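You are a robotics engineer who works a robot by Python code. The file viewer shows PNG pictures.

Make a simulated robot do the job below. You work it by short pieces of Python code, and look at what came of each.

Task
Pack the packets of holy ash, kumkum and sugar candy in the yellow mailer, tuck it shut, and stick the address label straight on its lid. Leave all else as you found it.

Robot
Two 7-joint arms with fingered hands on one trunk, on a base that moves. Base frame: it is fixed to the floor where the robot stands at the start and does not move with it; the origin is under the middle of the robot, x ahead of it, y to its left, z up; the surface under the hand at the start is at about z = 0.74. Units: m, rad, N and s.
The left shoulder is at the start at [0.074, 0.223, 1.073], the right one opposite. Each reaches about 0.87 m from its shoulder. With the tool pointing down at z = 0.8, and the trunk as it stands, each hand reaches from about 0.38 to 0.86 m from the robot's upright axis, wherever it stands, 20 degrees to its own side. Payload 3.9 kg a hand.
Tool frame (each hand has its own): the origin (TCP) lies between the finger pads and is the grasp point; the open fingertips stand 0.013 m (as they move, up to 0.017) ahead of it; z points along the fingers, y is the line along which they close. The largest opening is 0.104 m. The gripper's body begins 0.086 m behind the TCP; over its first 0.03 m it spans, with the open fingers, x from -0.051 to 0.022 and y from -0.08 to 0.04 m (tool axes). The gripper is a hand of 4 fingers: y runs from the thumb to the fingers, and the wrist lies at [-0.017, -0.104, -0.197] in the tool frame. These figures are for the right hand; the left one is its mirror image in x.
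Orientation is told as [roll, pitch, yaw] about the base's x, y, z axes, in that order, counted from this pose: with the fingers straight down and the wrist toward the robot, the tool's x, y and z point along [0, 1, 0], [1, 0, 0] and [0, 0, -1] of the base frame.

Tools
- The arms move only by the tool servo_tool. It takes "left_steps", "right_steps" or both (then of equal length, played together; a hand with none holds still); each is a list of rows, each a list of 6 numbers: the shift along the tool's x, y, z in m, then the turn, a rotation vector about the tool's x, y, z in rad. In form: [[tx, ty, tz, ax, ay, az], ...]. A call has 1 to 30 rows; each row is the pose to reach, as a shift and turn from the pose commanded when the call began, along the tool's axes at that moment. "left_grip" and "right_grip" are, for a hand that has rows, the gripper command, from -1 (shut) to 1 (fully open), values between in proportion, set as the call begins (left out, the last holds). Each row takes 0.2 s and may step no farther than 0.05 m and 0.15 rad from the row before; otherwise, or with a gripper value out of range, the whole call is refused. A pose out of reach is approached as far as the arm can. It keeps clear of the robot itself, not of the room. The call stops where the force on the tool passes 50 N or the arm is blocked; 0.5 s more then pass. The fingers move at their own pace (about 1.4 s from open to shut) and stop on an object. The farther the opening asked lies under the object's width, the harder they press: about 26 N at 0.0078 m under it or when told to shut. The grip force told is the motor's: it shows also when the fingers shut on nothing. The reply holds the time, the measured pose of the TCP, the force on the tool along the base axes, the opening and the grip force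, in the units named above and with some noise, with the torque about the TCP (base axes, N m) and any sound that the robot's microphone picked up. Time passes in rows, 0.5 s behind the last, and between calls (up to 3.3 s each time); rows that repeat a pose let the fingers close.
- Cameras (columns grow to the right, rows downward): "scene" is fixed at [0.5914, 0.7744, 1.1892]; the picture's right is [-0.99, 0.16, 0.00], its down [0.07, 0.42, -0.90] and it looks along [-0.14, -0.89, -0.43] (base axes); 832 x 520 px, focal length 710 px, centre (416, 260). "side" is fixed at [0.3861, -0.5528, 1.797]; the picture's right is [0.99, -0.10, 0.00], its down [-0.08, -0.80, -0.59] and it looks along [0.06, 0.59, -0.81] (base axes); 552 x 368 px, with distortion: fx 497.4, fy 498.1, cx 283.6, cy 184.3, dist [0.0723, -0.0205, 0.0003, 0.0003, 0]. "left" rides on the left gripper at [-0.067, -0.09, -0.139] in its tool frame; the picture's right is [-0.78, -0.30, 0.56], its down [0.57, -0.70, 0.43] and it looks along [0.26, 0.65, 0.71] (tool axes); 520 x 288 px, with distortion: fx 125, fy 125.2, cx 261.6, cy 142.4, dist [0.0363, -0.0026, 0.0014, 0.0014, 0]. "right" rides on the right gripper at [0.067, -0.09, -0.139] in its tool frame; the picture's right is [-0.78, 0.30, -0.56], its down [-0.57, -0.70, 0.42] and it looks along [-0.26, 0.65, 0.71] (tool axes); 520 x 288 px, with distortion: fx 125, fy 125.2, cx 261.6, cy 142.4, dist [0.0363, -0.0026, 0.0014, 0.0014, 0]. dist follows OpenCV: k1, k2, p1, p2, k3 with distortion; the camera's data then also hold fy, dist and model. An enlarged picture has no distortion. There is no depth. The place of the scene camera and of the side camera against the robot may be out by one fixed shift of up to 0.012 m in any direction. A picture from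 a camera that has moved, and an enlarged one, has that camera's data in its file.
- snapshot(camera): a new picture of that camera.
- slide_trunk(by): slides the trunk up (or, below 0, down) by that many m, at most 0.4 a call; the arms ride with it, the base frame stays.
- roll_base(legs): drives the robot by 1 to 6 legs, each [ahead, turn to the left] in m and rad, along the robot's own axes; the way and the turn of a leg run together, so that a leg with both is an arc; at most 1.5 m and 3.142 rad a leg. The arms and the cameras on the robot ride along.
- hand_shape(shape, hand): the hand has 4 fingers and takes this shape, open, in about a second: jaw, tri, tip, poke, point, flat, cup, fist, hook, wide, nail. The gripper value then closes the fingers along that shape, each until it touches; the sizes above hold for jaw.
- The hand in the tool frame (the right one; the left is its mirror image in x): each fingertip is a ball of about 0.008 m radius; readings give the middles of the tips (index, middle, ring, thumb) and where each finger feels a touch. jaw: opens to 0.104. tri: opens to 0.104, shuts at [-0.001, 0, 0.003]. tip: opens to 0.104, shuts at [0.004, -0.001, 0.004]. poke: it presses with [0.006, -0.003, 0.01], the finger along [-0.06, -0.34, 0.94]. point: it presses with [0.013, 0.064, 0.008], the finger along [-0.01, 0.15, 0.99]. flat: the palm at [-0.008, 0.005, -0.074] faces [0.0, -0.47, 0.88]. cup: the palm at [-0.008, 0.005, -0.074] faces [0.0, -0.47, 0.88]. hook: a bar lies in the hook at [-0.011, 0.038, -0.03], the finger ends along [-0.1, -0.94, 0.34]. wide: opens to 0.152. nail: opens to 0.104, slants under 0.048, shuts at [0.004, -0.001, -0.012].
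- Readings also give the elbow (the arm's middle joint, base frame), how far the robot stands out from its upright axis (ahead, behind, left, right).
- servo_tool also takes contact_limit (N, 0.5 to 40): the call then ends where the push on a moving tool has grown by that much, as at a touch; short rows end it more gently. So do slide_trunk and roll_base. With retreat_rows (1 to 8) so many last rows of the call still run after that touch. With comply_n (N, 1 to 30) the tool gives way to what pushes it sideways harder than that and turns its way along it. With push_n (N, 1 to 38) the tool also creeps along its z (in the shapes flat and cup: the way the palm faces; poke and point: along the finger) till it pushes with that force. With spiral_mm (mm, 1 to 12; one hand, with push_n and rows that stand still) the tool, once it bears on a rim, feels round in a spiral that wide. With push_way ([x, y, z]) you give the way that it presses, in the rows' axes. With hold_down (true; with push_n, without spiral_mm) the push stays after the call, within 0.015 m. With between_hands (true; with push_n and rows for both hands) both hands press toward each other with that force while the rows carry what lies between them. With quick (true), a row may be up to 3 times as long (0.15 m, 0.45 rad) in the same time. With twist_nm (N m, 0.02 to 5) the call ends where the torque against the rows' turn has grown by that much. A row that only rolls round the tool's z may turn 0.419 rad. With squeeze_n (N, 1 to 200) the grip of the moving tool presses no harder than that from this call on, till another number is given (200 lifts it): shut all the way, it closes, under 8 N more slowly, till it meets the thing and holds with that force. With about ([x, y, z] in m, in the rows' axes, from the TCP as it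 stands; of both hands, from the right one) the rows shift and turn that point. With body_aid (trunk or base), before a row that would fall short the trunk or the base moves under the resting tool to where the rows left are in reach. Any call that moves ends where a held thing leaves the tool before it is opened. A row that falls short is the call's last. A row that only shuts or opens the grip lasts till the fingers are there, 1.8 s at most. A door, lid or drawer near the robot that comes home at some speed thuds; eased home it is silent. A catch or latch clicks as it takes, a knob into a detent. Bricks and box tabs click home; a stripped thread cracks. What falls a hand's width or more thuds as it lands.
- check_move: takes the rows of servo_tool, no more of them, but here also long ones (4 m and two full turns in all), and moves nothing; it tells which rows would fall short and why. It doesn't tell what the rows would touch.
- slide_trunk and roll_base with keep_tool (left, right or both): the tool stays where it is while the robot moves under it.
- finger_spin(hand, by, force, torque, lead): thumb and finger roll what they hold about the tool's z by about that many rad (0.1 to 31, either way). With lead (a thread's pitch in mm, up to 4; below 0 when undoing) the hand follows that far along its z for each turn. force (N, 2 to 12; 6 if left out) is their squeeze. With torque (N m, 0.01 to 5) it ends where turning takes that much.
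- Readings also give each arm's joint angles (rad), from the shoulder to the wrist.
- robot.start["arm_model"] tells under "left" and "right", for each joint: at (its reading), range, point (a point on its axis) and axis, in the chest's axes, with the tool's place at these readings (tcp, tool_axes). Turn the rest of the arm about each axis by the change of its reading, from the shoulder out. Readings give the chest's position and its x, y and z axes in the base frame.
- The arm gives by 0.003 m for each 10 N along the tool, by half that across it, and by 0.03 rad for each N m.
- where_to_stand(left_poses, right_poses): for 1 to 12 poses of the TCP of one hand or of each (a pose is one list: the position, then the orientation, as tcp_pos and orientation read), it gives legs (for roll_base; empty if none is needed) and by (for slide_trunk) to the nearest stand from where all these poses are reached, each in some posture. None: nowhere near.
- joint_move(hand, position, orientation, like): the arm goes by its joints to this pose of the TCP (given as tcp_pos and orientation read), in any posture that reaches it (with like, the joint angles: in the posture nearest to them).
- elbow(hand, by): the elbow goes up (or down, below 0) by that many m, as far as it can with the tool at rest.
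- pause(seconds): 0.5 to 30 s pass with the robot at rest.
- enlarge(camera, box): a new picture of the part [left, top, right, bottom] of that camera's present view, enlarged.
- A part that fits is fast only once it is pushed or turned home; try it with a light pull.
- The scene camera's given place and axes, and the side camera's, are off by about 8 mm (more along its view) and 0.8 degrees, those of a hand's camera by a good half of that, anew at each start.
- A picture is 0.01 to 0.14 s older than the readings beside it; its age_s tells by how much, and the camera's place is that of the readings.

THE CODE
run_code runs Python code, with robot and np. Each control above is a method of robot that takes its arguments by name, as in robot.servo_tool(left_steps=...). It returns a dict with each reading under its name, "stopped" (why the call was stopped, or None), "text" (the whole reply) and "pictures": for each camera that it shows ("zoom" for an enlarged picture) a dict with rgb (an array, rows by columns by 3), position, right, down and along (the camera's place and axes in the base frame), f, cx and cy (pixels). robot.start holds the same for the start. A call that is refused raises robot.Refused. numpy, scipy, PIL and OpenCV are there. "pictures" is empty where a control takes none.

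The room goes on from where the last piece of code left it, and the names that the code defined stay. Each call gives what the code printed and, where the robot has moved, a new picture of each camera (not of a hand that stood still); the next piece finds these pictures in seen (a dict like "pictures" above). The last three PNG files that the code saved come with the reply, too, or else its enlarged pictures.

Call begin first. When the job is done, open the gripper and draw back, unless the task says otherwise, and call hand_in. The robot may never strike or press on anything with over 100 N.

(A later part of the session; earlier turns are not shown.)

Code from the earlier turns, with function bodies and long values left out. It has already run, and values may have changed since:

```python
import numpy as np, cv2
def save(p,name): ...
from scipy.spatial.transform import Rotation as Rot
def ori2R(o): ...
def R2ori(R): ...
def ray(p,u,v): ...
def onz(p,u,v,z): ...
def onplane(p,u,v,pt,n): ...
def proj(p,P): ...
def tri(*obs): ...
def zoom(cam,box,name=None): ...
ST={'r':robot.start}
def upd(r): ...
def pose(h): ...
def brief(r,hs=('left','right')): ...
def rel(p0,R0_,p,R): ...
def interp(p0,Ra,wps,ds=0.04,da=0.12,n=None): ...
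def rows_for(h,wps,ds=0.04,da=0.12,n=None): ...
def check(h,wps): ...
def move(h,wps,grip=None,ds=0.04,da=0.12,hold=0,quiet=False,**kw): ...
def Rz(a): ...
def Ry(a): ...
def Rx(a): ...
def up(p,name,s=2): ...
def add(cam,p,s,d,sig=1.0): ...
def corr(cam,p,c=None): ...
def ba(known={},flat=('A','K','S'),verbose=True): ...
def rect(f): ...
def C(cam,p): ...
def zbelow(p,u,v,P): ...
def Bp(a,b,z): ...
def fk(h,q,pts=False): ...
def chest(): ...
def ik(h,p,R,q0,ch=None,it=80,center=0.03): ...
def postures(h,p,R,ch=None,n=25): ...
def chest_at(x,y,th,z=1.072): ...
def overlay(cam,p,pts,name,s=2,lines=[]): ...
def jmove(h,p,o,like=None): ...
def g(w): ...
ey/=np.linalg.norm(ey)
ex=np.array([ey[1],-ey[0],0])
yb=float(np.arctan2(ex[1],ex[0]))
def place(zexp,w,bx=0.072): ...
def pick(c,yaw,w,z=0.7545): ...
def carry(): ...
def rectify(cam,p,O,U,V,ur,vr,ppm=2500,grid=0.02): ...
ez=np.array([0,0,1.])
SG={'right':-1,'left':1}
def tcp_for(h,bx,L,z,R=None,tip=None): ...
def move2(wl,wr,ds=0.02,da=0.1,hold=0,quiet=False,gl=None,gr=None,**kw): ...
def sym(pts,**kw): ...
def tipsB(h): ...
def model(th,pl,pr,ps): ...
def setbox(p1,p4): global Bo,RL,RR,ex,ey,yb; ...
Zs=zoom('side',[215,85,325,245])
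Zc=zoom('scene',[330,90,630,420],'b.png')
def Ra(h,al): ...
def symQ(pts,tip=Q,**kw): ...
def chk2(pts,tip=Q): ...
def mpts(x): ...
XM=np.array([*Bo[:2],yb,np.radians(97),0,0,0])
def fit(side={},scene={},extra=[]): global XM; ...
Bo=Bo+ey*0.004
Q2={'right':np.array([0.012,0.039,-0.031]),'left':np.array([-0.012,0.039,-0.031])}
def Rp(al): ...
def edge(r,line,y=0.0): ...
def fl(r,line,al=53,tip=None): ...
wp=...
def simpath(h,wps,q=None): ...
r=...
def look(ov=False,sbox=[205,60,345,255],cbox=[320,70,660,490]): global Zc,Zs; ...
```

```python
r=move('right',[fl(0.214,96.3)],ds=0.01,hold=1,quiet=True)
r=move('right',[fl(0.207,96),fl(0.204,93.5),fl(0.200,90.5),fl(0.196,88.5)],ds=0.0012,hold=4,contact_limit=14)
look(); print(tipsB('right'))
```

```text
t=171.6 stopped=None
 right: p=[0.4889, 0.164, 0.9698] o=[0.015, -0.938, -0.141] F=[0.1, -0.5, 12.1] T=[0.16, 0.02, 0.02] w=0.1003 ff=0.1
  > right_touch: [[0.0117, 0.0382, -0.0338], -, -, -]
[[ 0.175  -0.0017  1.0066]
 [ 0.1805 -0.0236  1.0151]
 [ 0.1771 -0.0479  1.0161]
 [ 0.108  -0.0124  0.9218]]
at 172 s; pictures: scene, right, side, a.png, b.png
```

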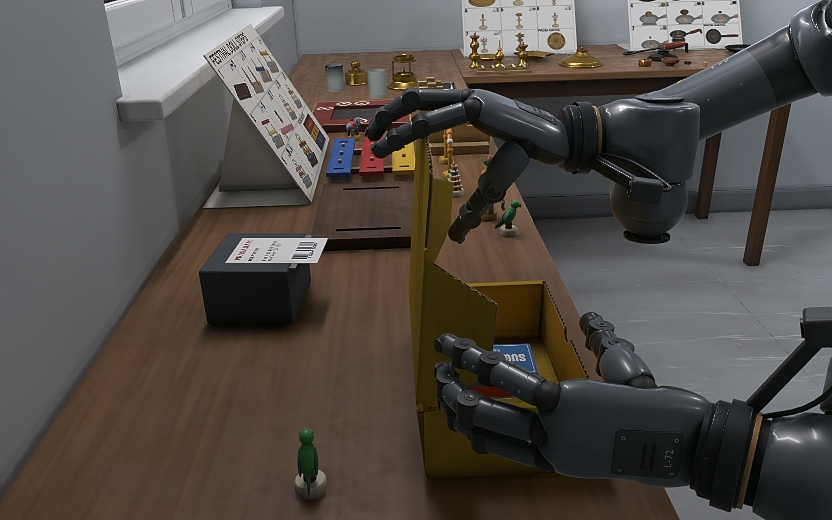

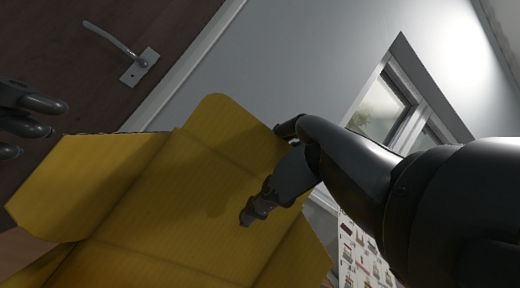

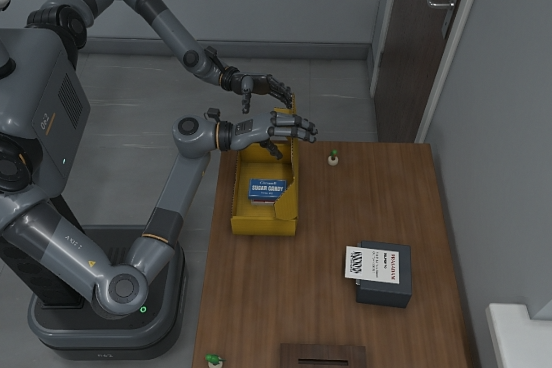

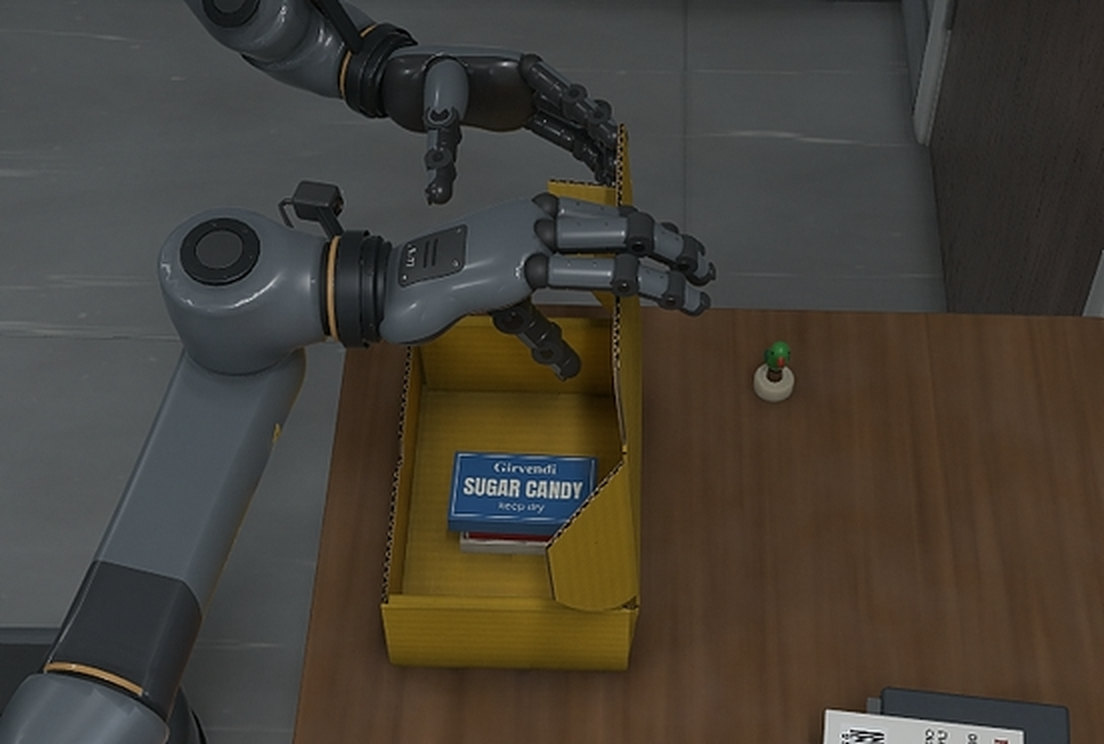

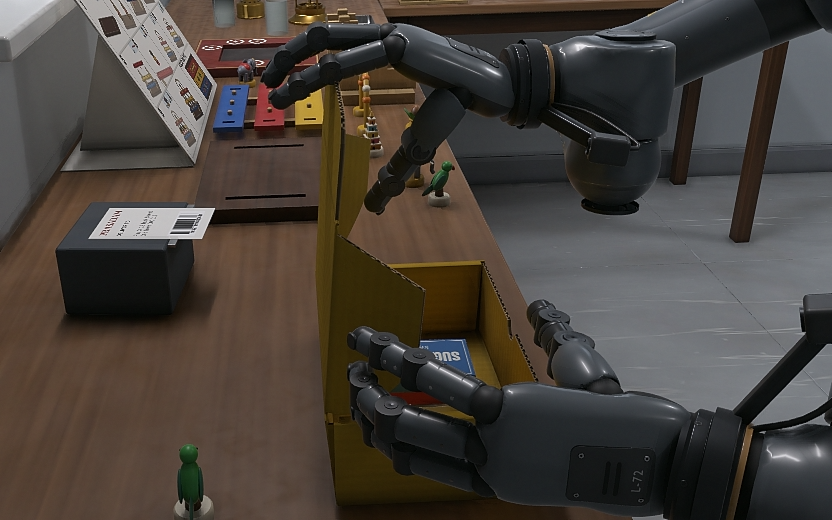

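```python
Zc2=zoom('scene',[380,120,480,290],'b.png')
Zs2=zoom('side',[270,85,320,235]); up(Zs2,'a.png')
p,R=pose('right'); T=p+R@np.array(ST['r']['right_touch'][0]); print((T-Bo)@ex,(T-Bo)@ey,T[2])
s_=C('side',Zs)
for uv,z in [((622,453),0.959),((622,125),1.02)]:
    P=onz(s_,uv[0]/2,uv[1]/2,z); print((P-Bo)@ex,(P-Bo)@ey)
```

```text
0.13768623190140017 -0.001150250233049177 1.020694522618743
0.14353113785758667 -0.10721103468980973
0.1403689528840009 0.08693214463309343
at 172 s; pictures: b.png, a.png
```

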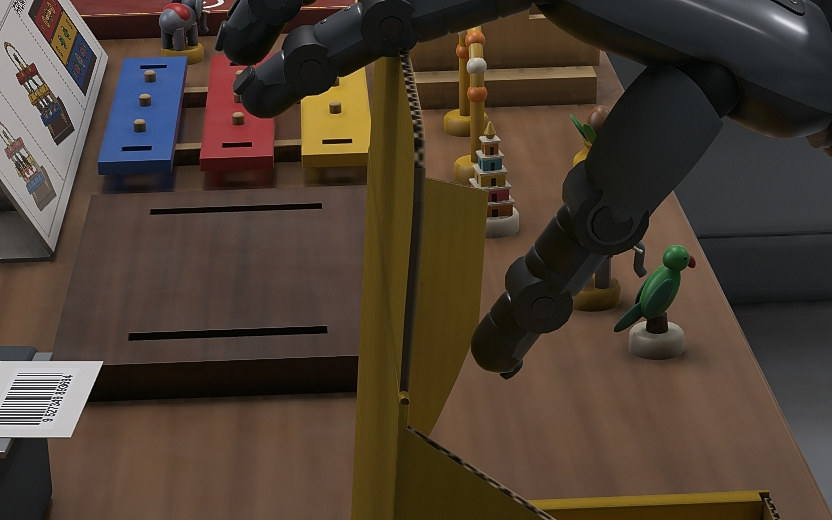

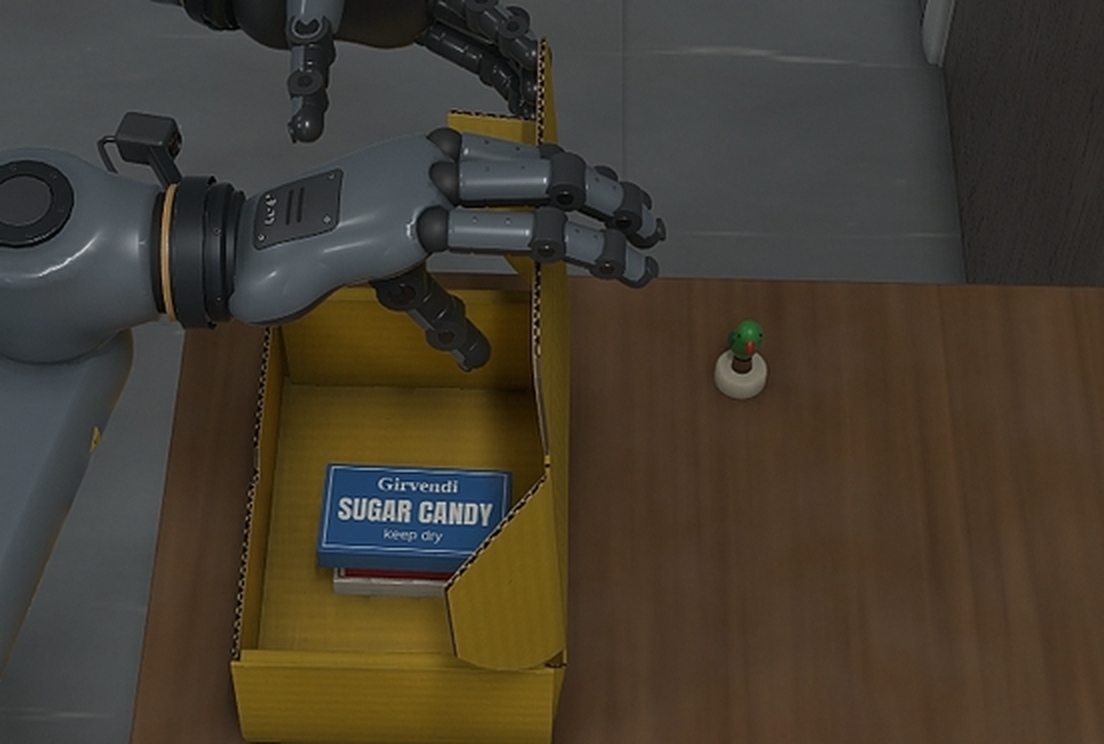

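```python
r=move('right',[fl(0.197,88,62),fl(0.197,87,72)],ds=0.003,da=0.02,hold=4,contact_limit=10)
look(); print(tipsB('right'),r['right_joint angles'])
```

```text
t=176.0 stopped=None
 right: p=[0.5004, 0.1626, 0.9687] o=[0.019, -1.246, -0.144] F=[-1.7, 0.8, 18.4] T=[0.26, 0.27, 0.02] w=0.1001 ff=0.1
  > right_touch: [[0.0114, 0.0427, -0.0351], -, -, -]
[[ 0.1743 -0.0001  1.0188]
 [ 0.1766 -0.0234  1.0235]
 [ 0.1731 -0.0477  1.0235]
 [ 0.1357 -0.0125  0.9126]] [0.77, 0.689, -1.133, 1.822, -0.953, -1.251, 1.759]
at 176 s; pictures: scene, right, side, a.png, b.png
```

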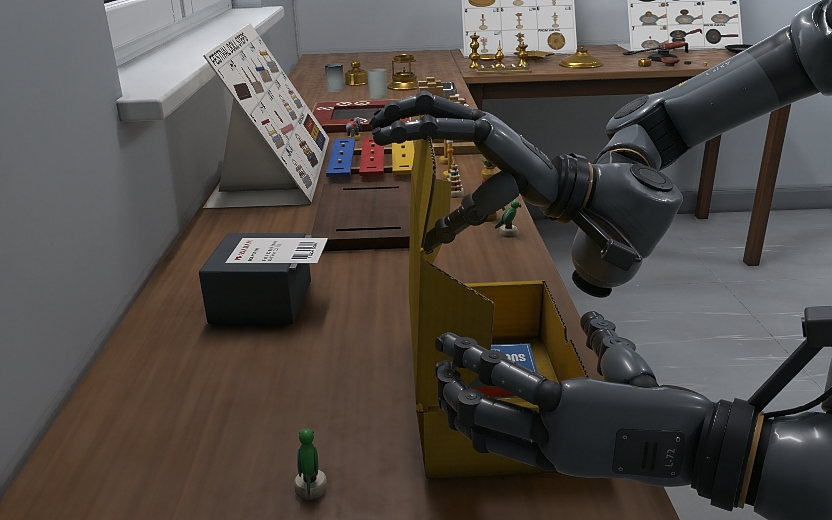

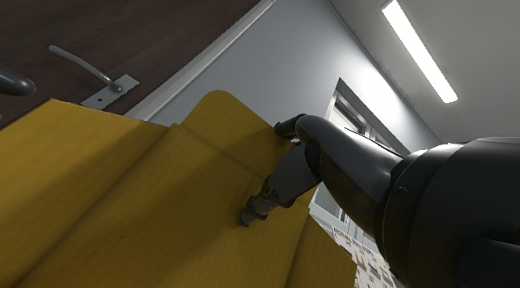

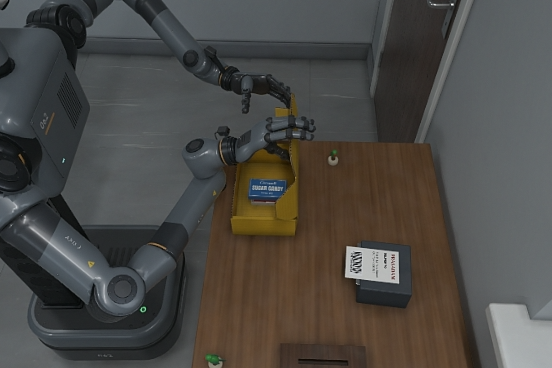

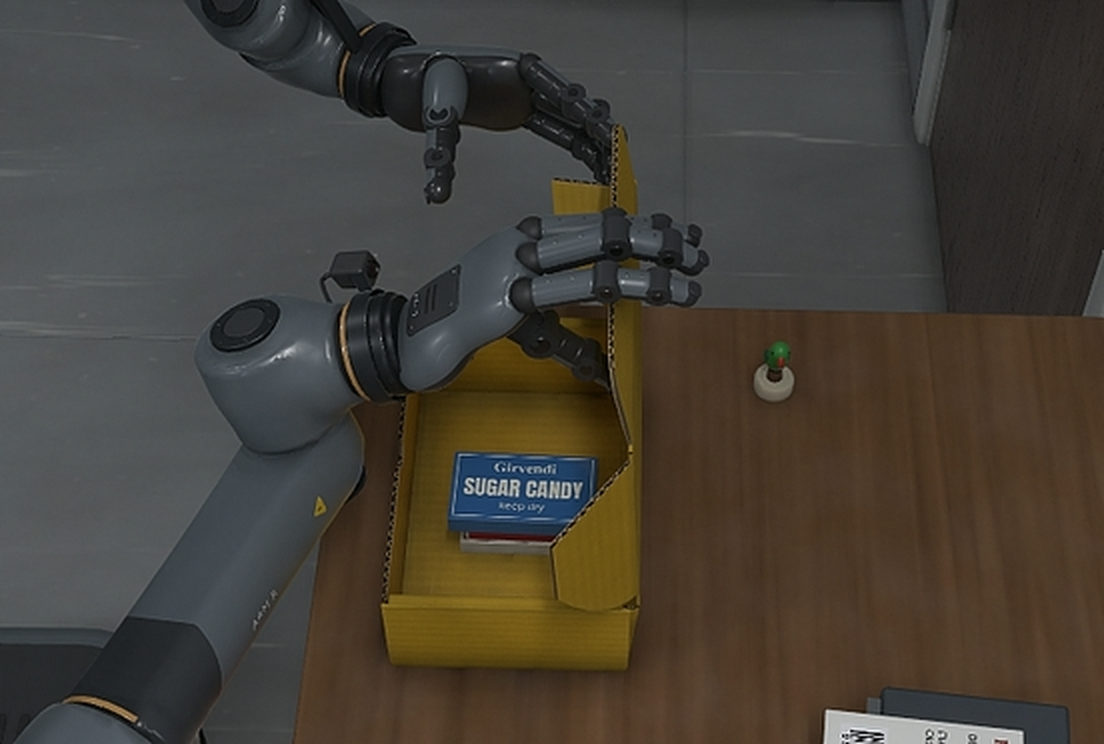

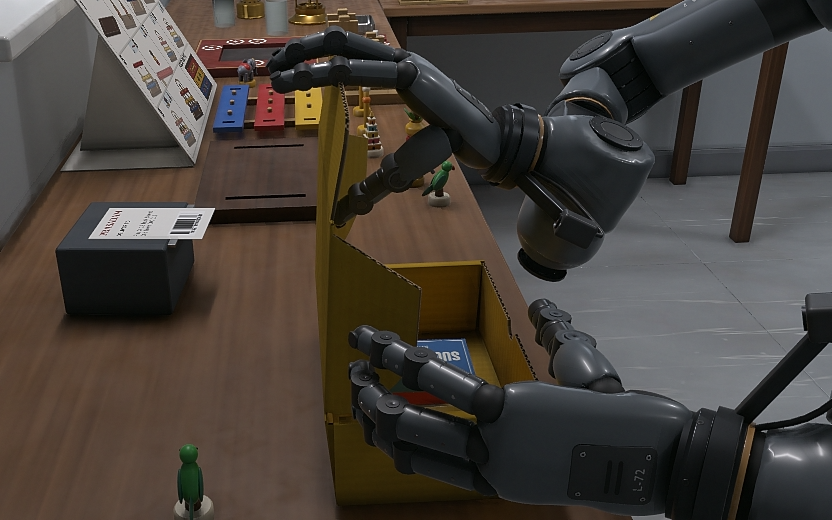

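```python
r=move('right',[fl(0.198,87,77)],ds=0.003,da=0.012,hold=4,contact_limit=6)
look(); print(tipsB('right'),r['right_joint angles'])
```

```text
t=178.8 stopped=None
 right: p=[0.5069, 0.1624, 0.9656] o=[-0.004, -1.349, -0.124] F=[-0.3, -1.1, 12.8] T=[0.24, 0.23, 0.03] w=0.1003 ff=0.1
  > right_touch: [[0.0125, 0.0423, -0.0325], -, -, -]
[[ 0.1754  0.0005  1.0152]
 [ 0.1773 -0.0224  1.0225]
 [ 0.1737 -0.0467  1.0223]
 [ 0.1481 -0.0123  0.9079]] [0.778, 0.677, -1.159, 1.735, -1.082, -1.255, 1.862]
at 180 s; pictures: scene, right, side, a.png, b.png
```

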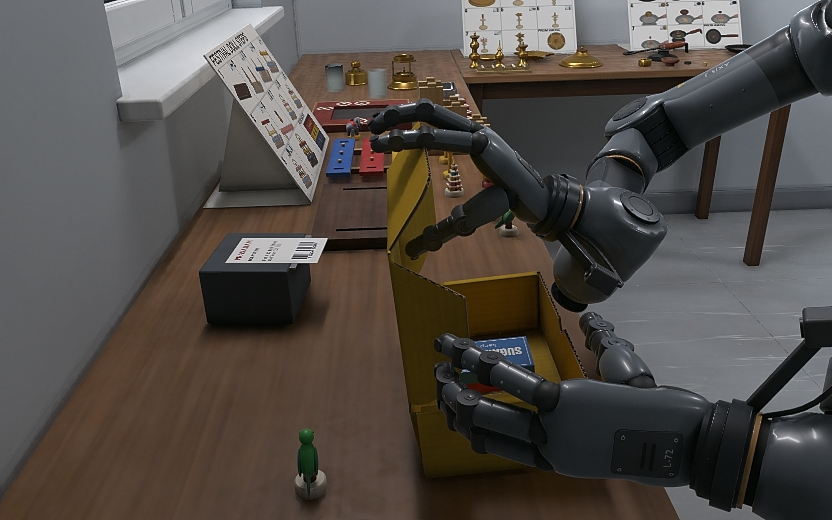

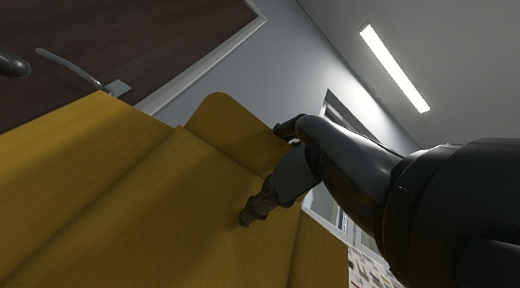

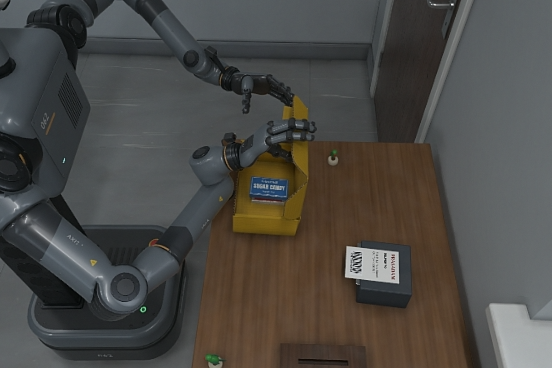

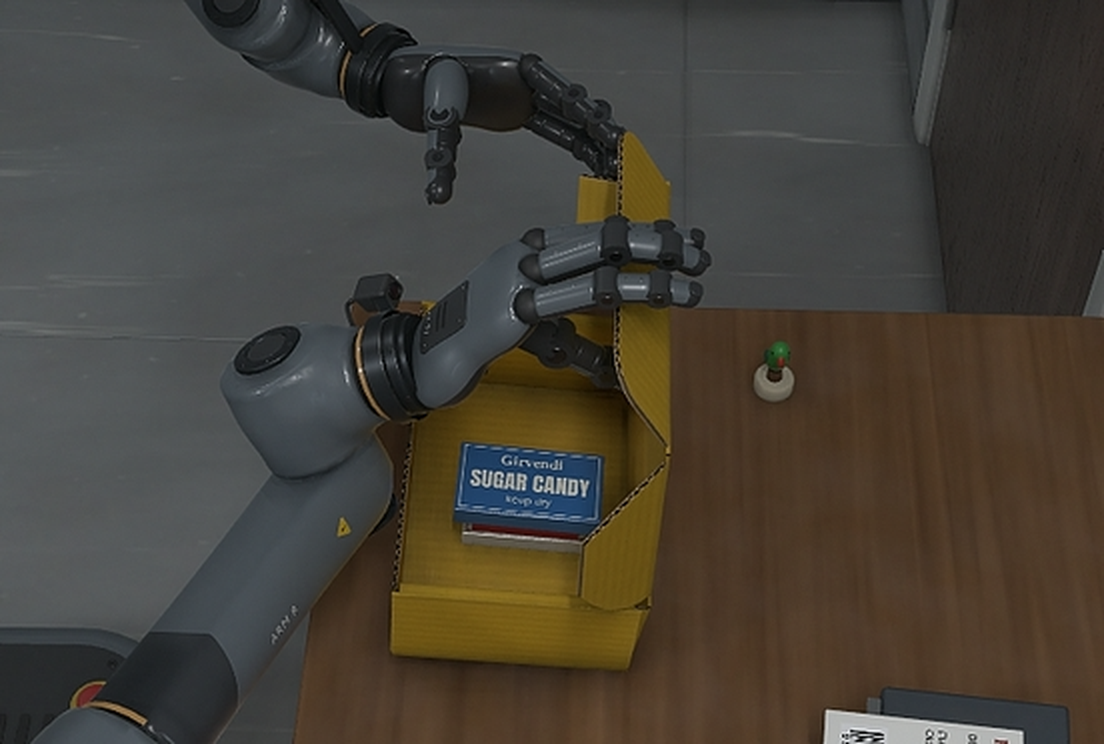

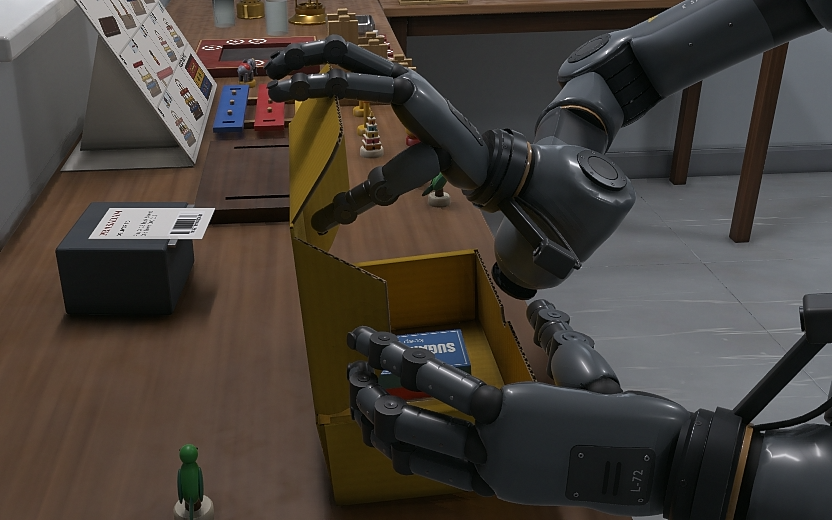

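```python
r=move('right',[fl(0.199,91,68),fl(0.199,93,57)],ds=0.002,da=0.02,hold=4,contact_limit=6)
look(); print(tipsB('right'),r['right_joint angles'])
```

```text
t=185.1 stopped=None
 right: p=[0.5129, 0.1613, 0.9637] o=[-0.014, -0.992, -0.111] F=[0.0, -0.6, 5.2] T=[0.11, 0.02, 0.03] w=0.1005 ff=0.1
  > right_touch: [[0.0121, 0.0381, -0.0335], -, -, -]
[[ 0.1974 -0.0004  1.0021]
 [ 0.2022 -0.0223  1.0112]
 [ 0.1989 -0.0466  1.0124]
 [ 0.1348 -0.0131  0.9139]] [0.796, 0.675, -1.059, 1.909, -0.604, -1.253, 1.524]
at 185 s; pictures: scene, right, side, a.png, b.png
```

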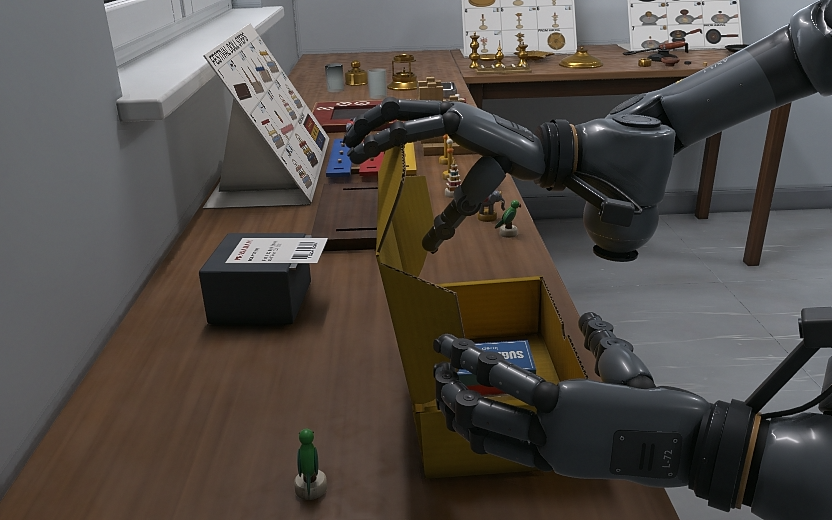

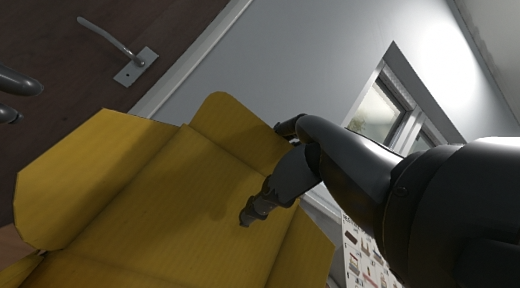

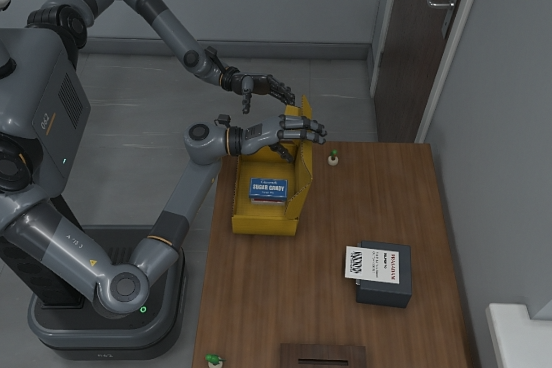

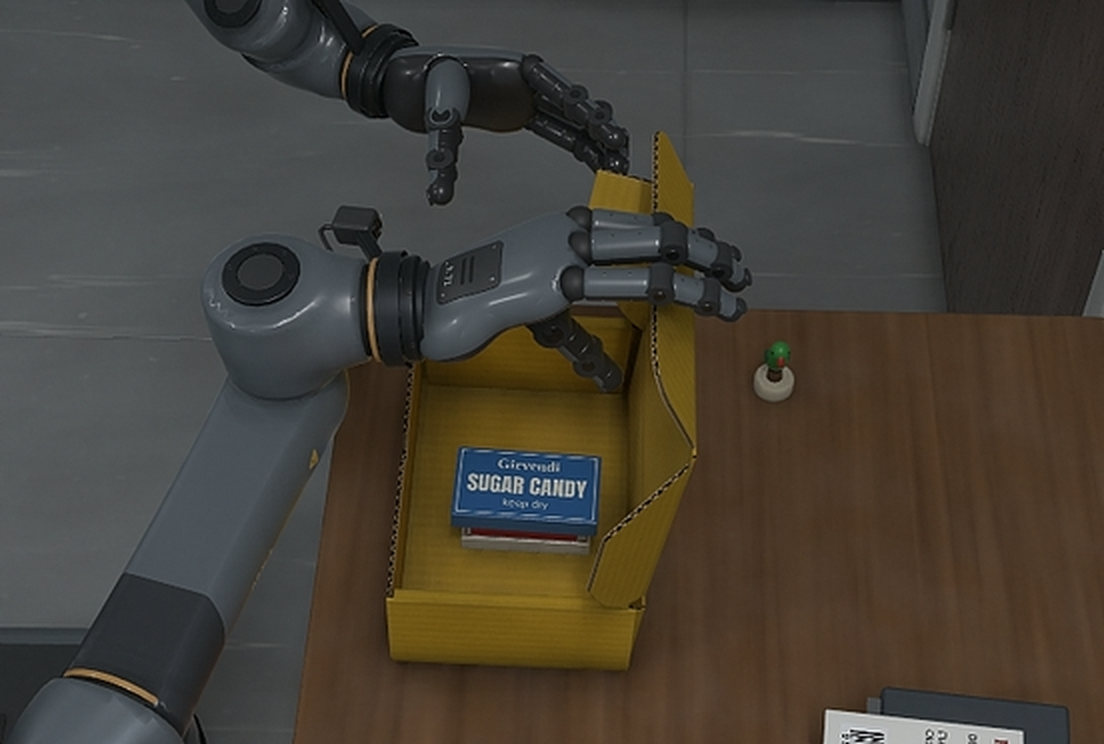

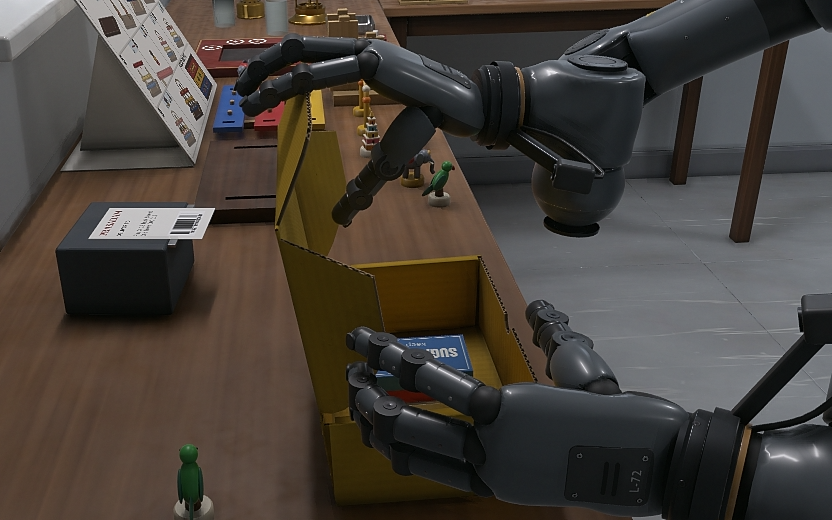

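```python
def rollup(h,R,a): return Rot.from_rotvec(ex*np.radians(a)*SG[h]).as_matrix()@R
RLh=rollup('left',Ra('left',20),20); print(RLh[:,2])
TH={'left':np.array([0.0007,-0.0603,0.0006]),'right':np.array([-0.001,-0.06,0.0009])}
r=move('left',[(tcp_for('left',0.025,0.15,0.86,RLh,TH['left']),RLh),(tcp_for('left',0.025,0.110,0.845,RLh,TH['left']),RLh)],ds=0.015,hold=1)
print(tipsB('left'))
r=move('left',[(tcp_for('left',0.025,0.110,0.818,RLh,TH['left']),RLh)],ds=0.002,contact_limit=2.5)
print(tipsB('left')); brief(r,('right',))
look()
```

```text
[ 0.228  -0.9191 -0.3214]
t=187.3 stopped=None
 left: p=[0.4465, 0.3118, 0.8533] o=[-1.243, -0.116, 0.207] F=[0.1, 0.9, -0.1] T=[0.0, 0.01, 0.01] w=0.1015 ff=0.2
  > right_touch: [[0.0125, 0.038, -0.0344], -, -, -]
[[0.138  0.1412 0.8698]
 [0.1388 0.1485 0.8485]
 [0.138  0.1606 0.8266]
 [0.0253 0.1082 0.8467]]
t=191.1 stopped=stopped in row 14 (left hand): the force on the tool changed by as much as was asked; the commanded pose now lies on the row's line, as far along as the tool got
 left: p=[0.4468, 0.313, 0.8276] o=[-1.244, -0.111, 0.205] F=[-0.3, -0.4, 3.1] T=[-0.02, 0.1, 0.01] w=0.0943 ff=0.1
  > left_touch: [-, -, -, [0.0064, -0.0602, 0.0016]]
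  > right_touch: [[0.0125, 0.037, -0.0351], -, -, -]
[[0.1382 0.1423 0.8438]
 [0.139  0.1496 0.8225]
 [0.1381 0.1616 0.8006]
 [0.0255 0.1096 0.8217]]
t=191.1 stopped=stopped in row 14 (left hand): the force on the tool changed by as much as was asked; the commanded pose now lies on the row's line, as far along as the tool got
 right: p=[0.5101, 0.1614, 0.9647] o=[-0.009, -0.994, -0.115] F=[-0.4, 0.3, 4.6] T=[0.07, 0.05, -0.02] w=0.1006 ff=0.1
  > left_touch: [-, -, -, [0.0064, -0.0602, 0.0016]]
  > right_touch: [[0.0125, 0.037, -0.0351], -, -, -]
at 192 s; pictures: scene, left, side, a.png, b.png
```

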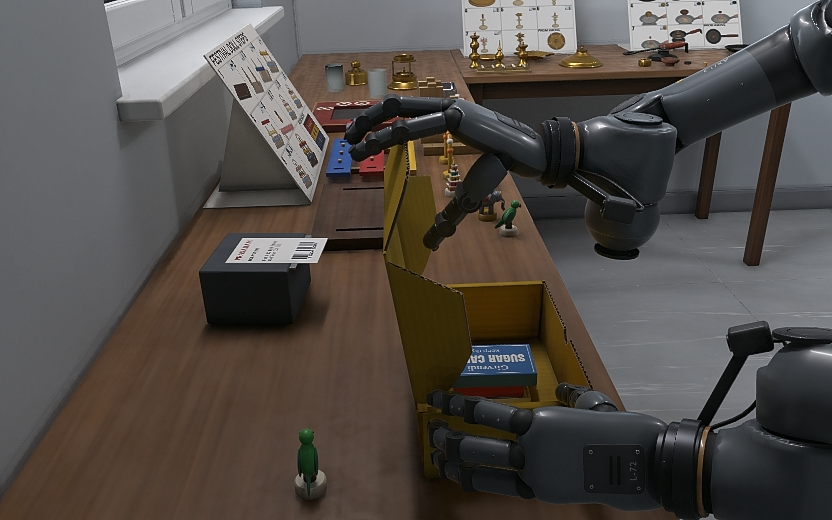

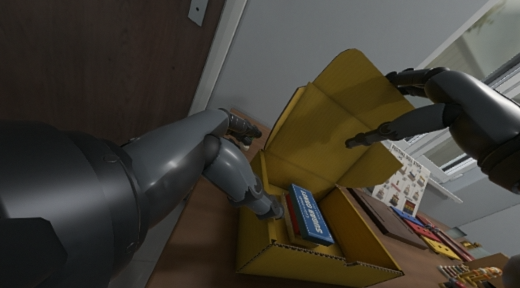

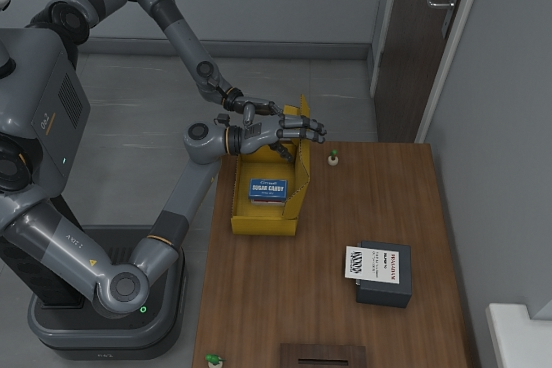

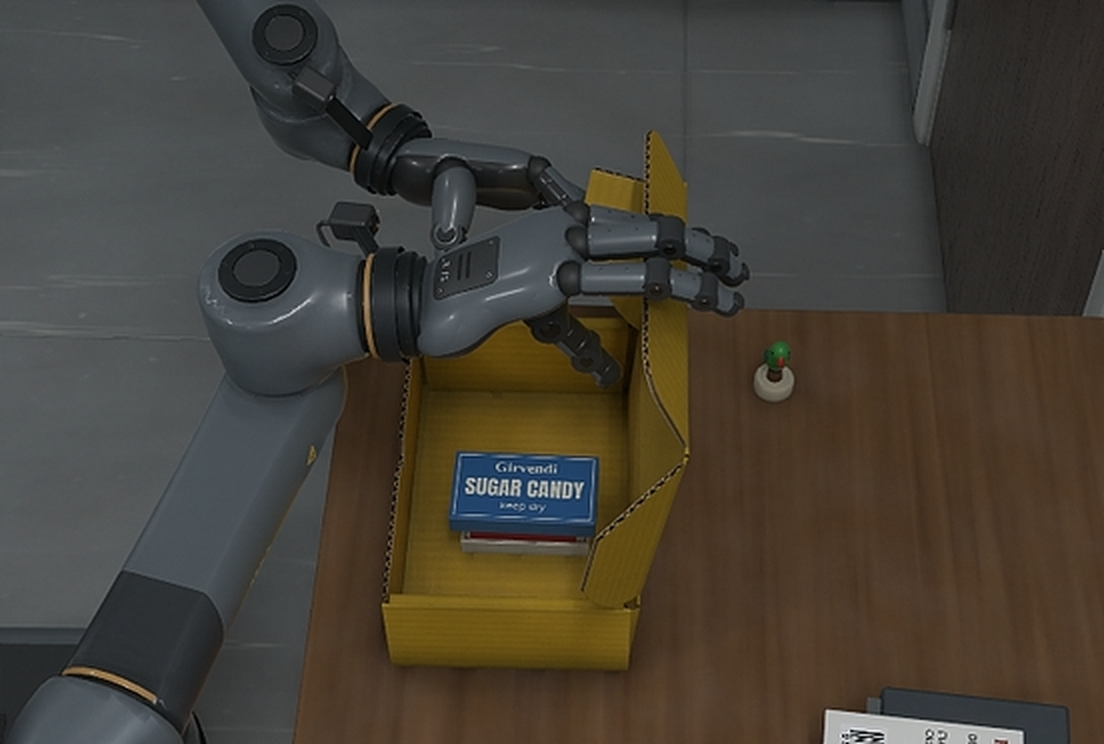

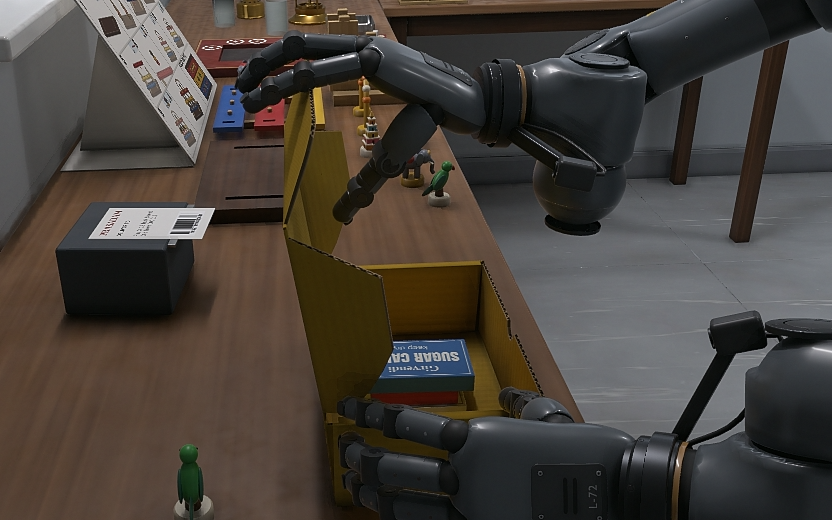

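```python
r=move('right',[fl(0.190,89,60),fl(0.175,85,63),fl(0.160,83,65)],ds=0.003,da=0.02,hold=4,contact_limit=12)
look(); print(tipsB('right'),r['right_joint angles']); brief(r,('left',))
```

```text
t=198.9 stopped=None
 right: p=[0.4863, 0.1647, 0.9268] o=[0.008, -1.135, -0.131] F=[-1.3, 0.0, 3.4] T=[0.06, 0.0, 0.04] w=0.1 ff=0.1
  > left_touch: [-, -, -, [0.0059, -0.0559, 0.0023]]
  > right_touch: [[0.0122, 0.0359, -0.0372], -, -, -]
[[ 0.1644 -0.0007  0.9692]
 [ 0.1683 -0.0228  0.9787]
 [ 0.1649 -0.0472  0.9792]
 [ 0.1154 -0.0124  0.873 ]] [0.709, 0.679, -1.154, 1.857, -0.901, -1.264, 1.721]
t=198.9 stopped=None
 left: p=[0.4468, 0.3131, 0.8276] o=[-1.244, -0.111, 0.205] F=[-0.7, -0.4, 1.9] T=[-0.02, 0.13, 0.01] w=0.0901 ff=0.0
  > left_touch: [-, -, -, [0.0059, -0.0559, 0.0023]]
  > right_touch: [[0.0122, 0.0359, -0.0372], -, -, -]
at 200 s; pictures: scene, right, side, a.png, b.png
```

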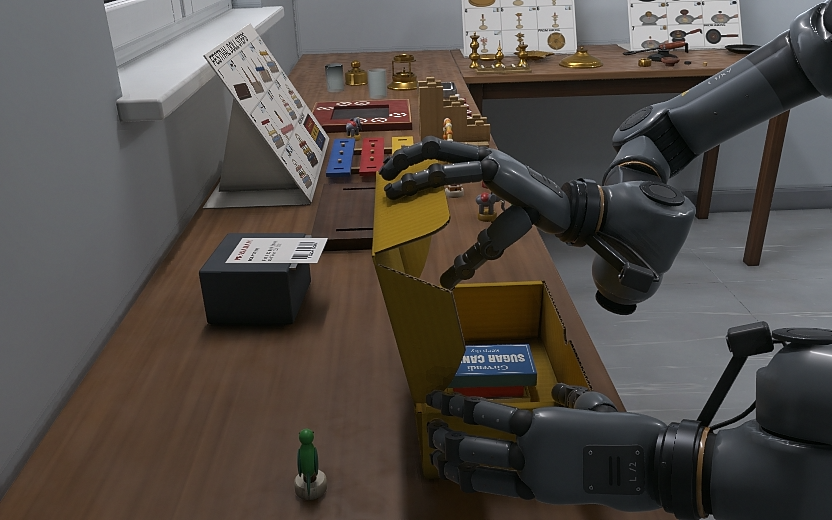

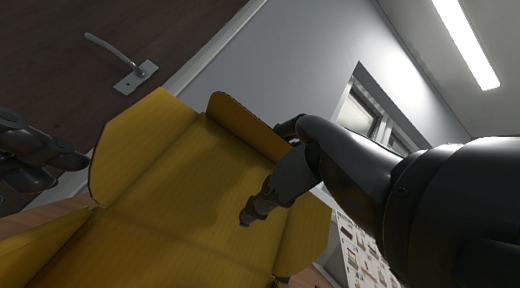

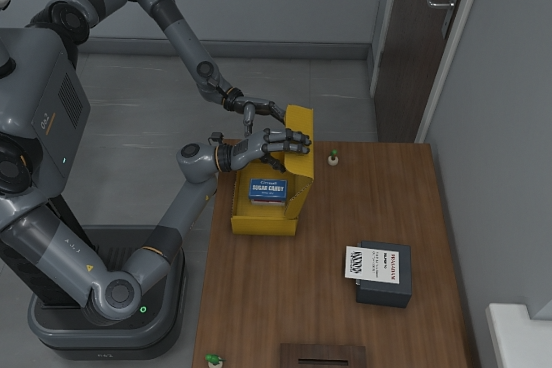

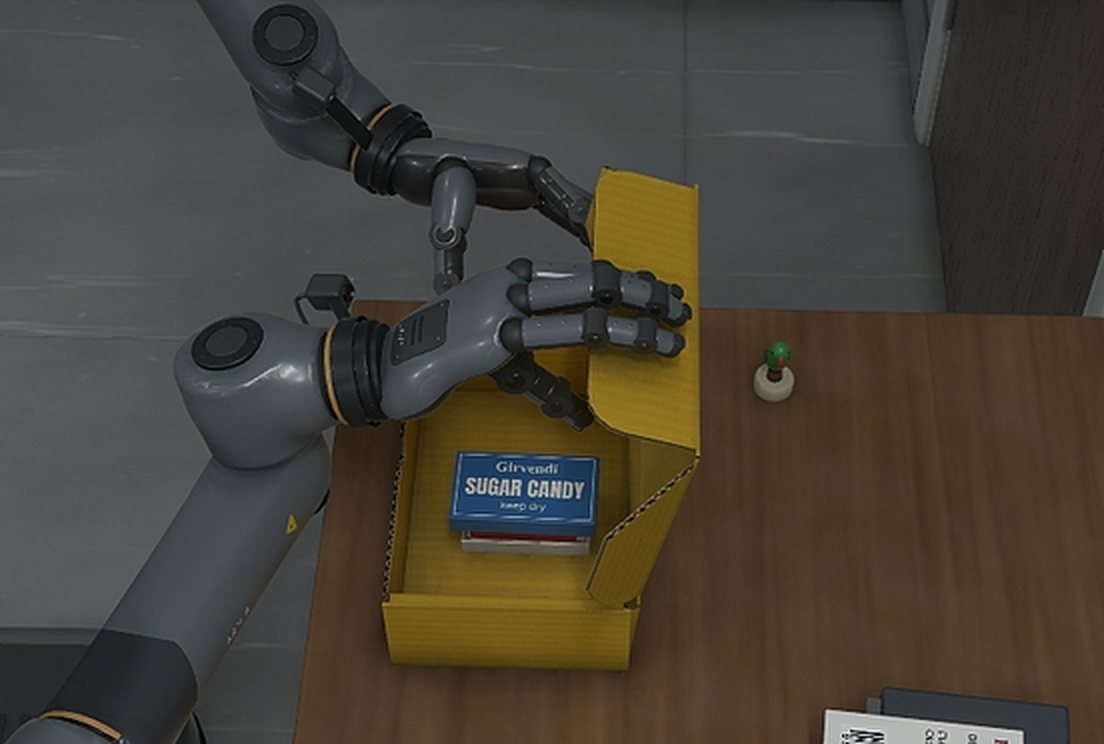

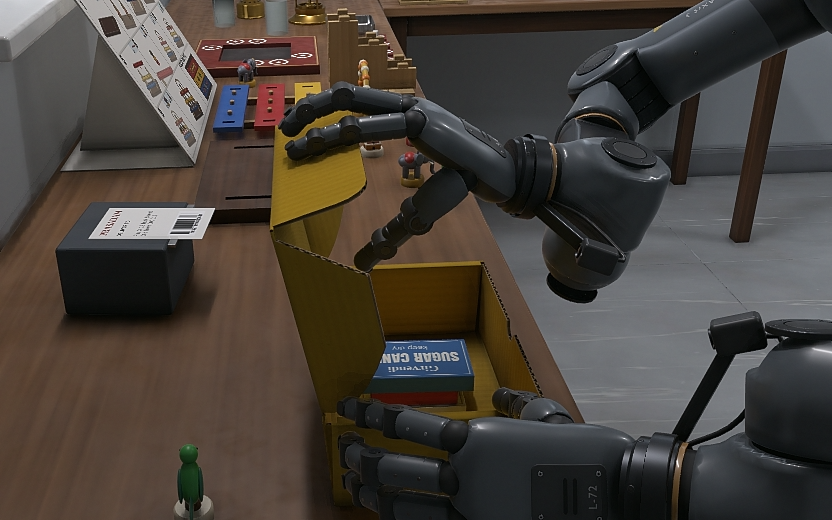

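```python
r=move('right',[fl(0.148,82,73)],ds=0.003,da=0.02,hold=4,contact_limit=8)
print(tipsB('right'),r['right_joint angles'])
zoom('scene',[320,70,660,490],'c.png')
r=move('right',[fl(0.170,80,66),fl(0.195,79,60),fl(0.225,78,53),fl(0.24,70,50)],ds=0.005,da=0.04,hold=2)
look()
```

```text
t=204.6 stopped=None
 right: p=[0.4935, 0.1647, 0.9174] o=[-0.02, -1.274, -0.11] F=[-2.1, -0.6, 4.3] T=[0.06, -0.03, 0.02] w=0.1007 ff=0.0
  > left_touch: [-, -, -, [0.0058, -0.0547, 0.003]]
  > right_touch: [[0.0121, 0.0348, -0.0414], -, -, -]
[[ 0.1662  0.0001  0.9633]
 [ 0.1679 -0.0216  0.9729]
 [ 0.1643 -0.0459  0.9731]
 [ 0.1302 -0.0119  0.8608]] [0.71, 0.661, -1.194, 1.731, -1.094, -1.271, 1.873]
t=211.1 stopped=None
 right: p=[0.4135, 0.1726, 0.9901] o=[0.004, -0.871, -0.129] F=[0.0, 0.0, -0.2] T=[-0.02, 0.04, 0.0] w=0.1008 ff=0.1
  > left_touch: [-, -, -, [0.0063, -0.0556, 0.0034]]
at 212 s; pictures: scene, right, side, c.png, a.png, b.png
```

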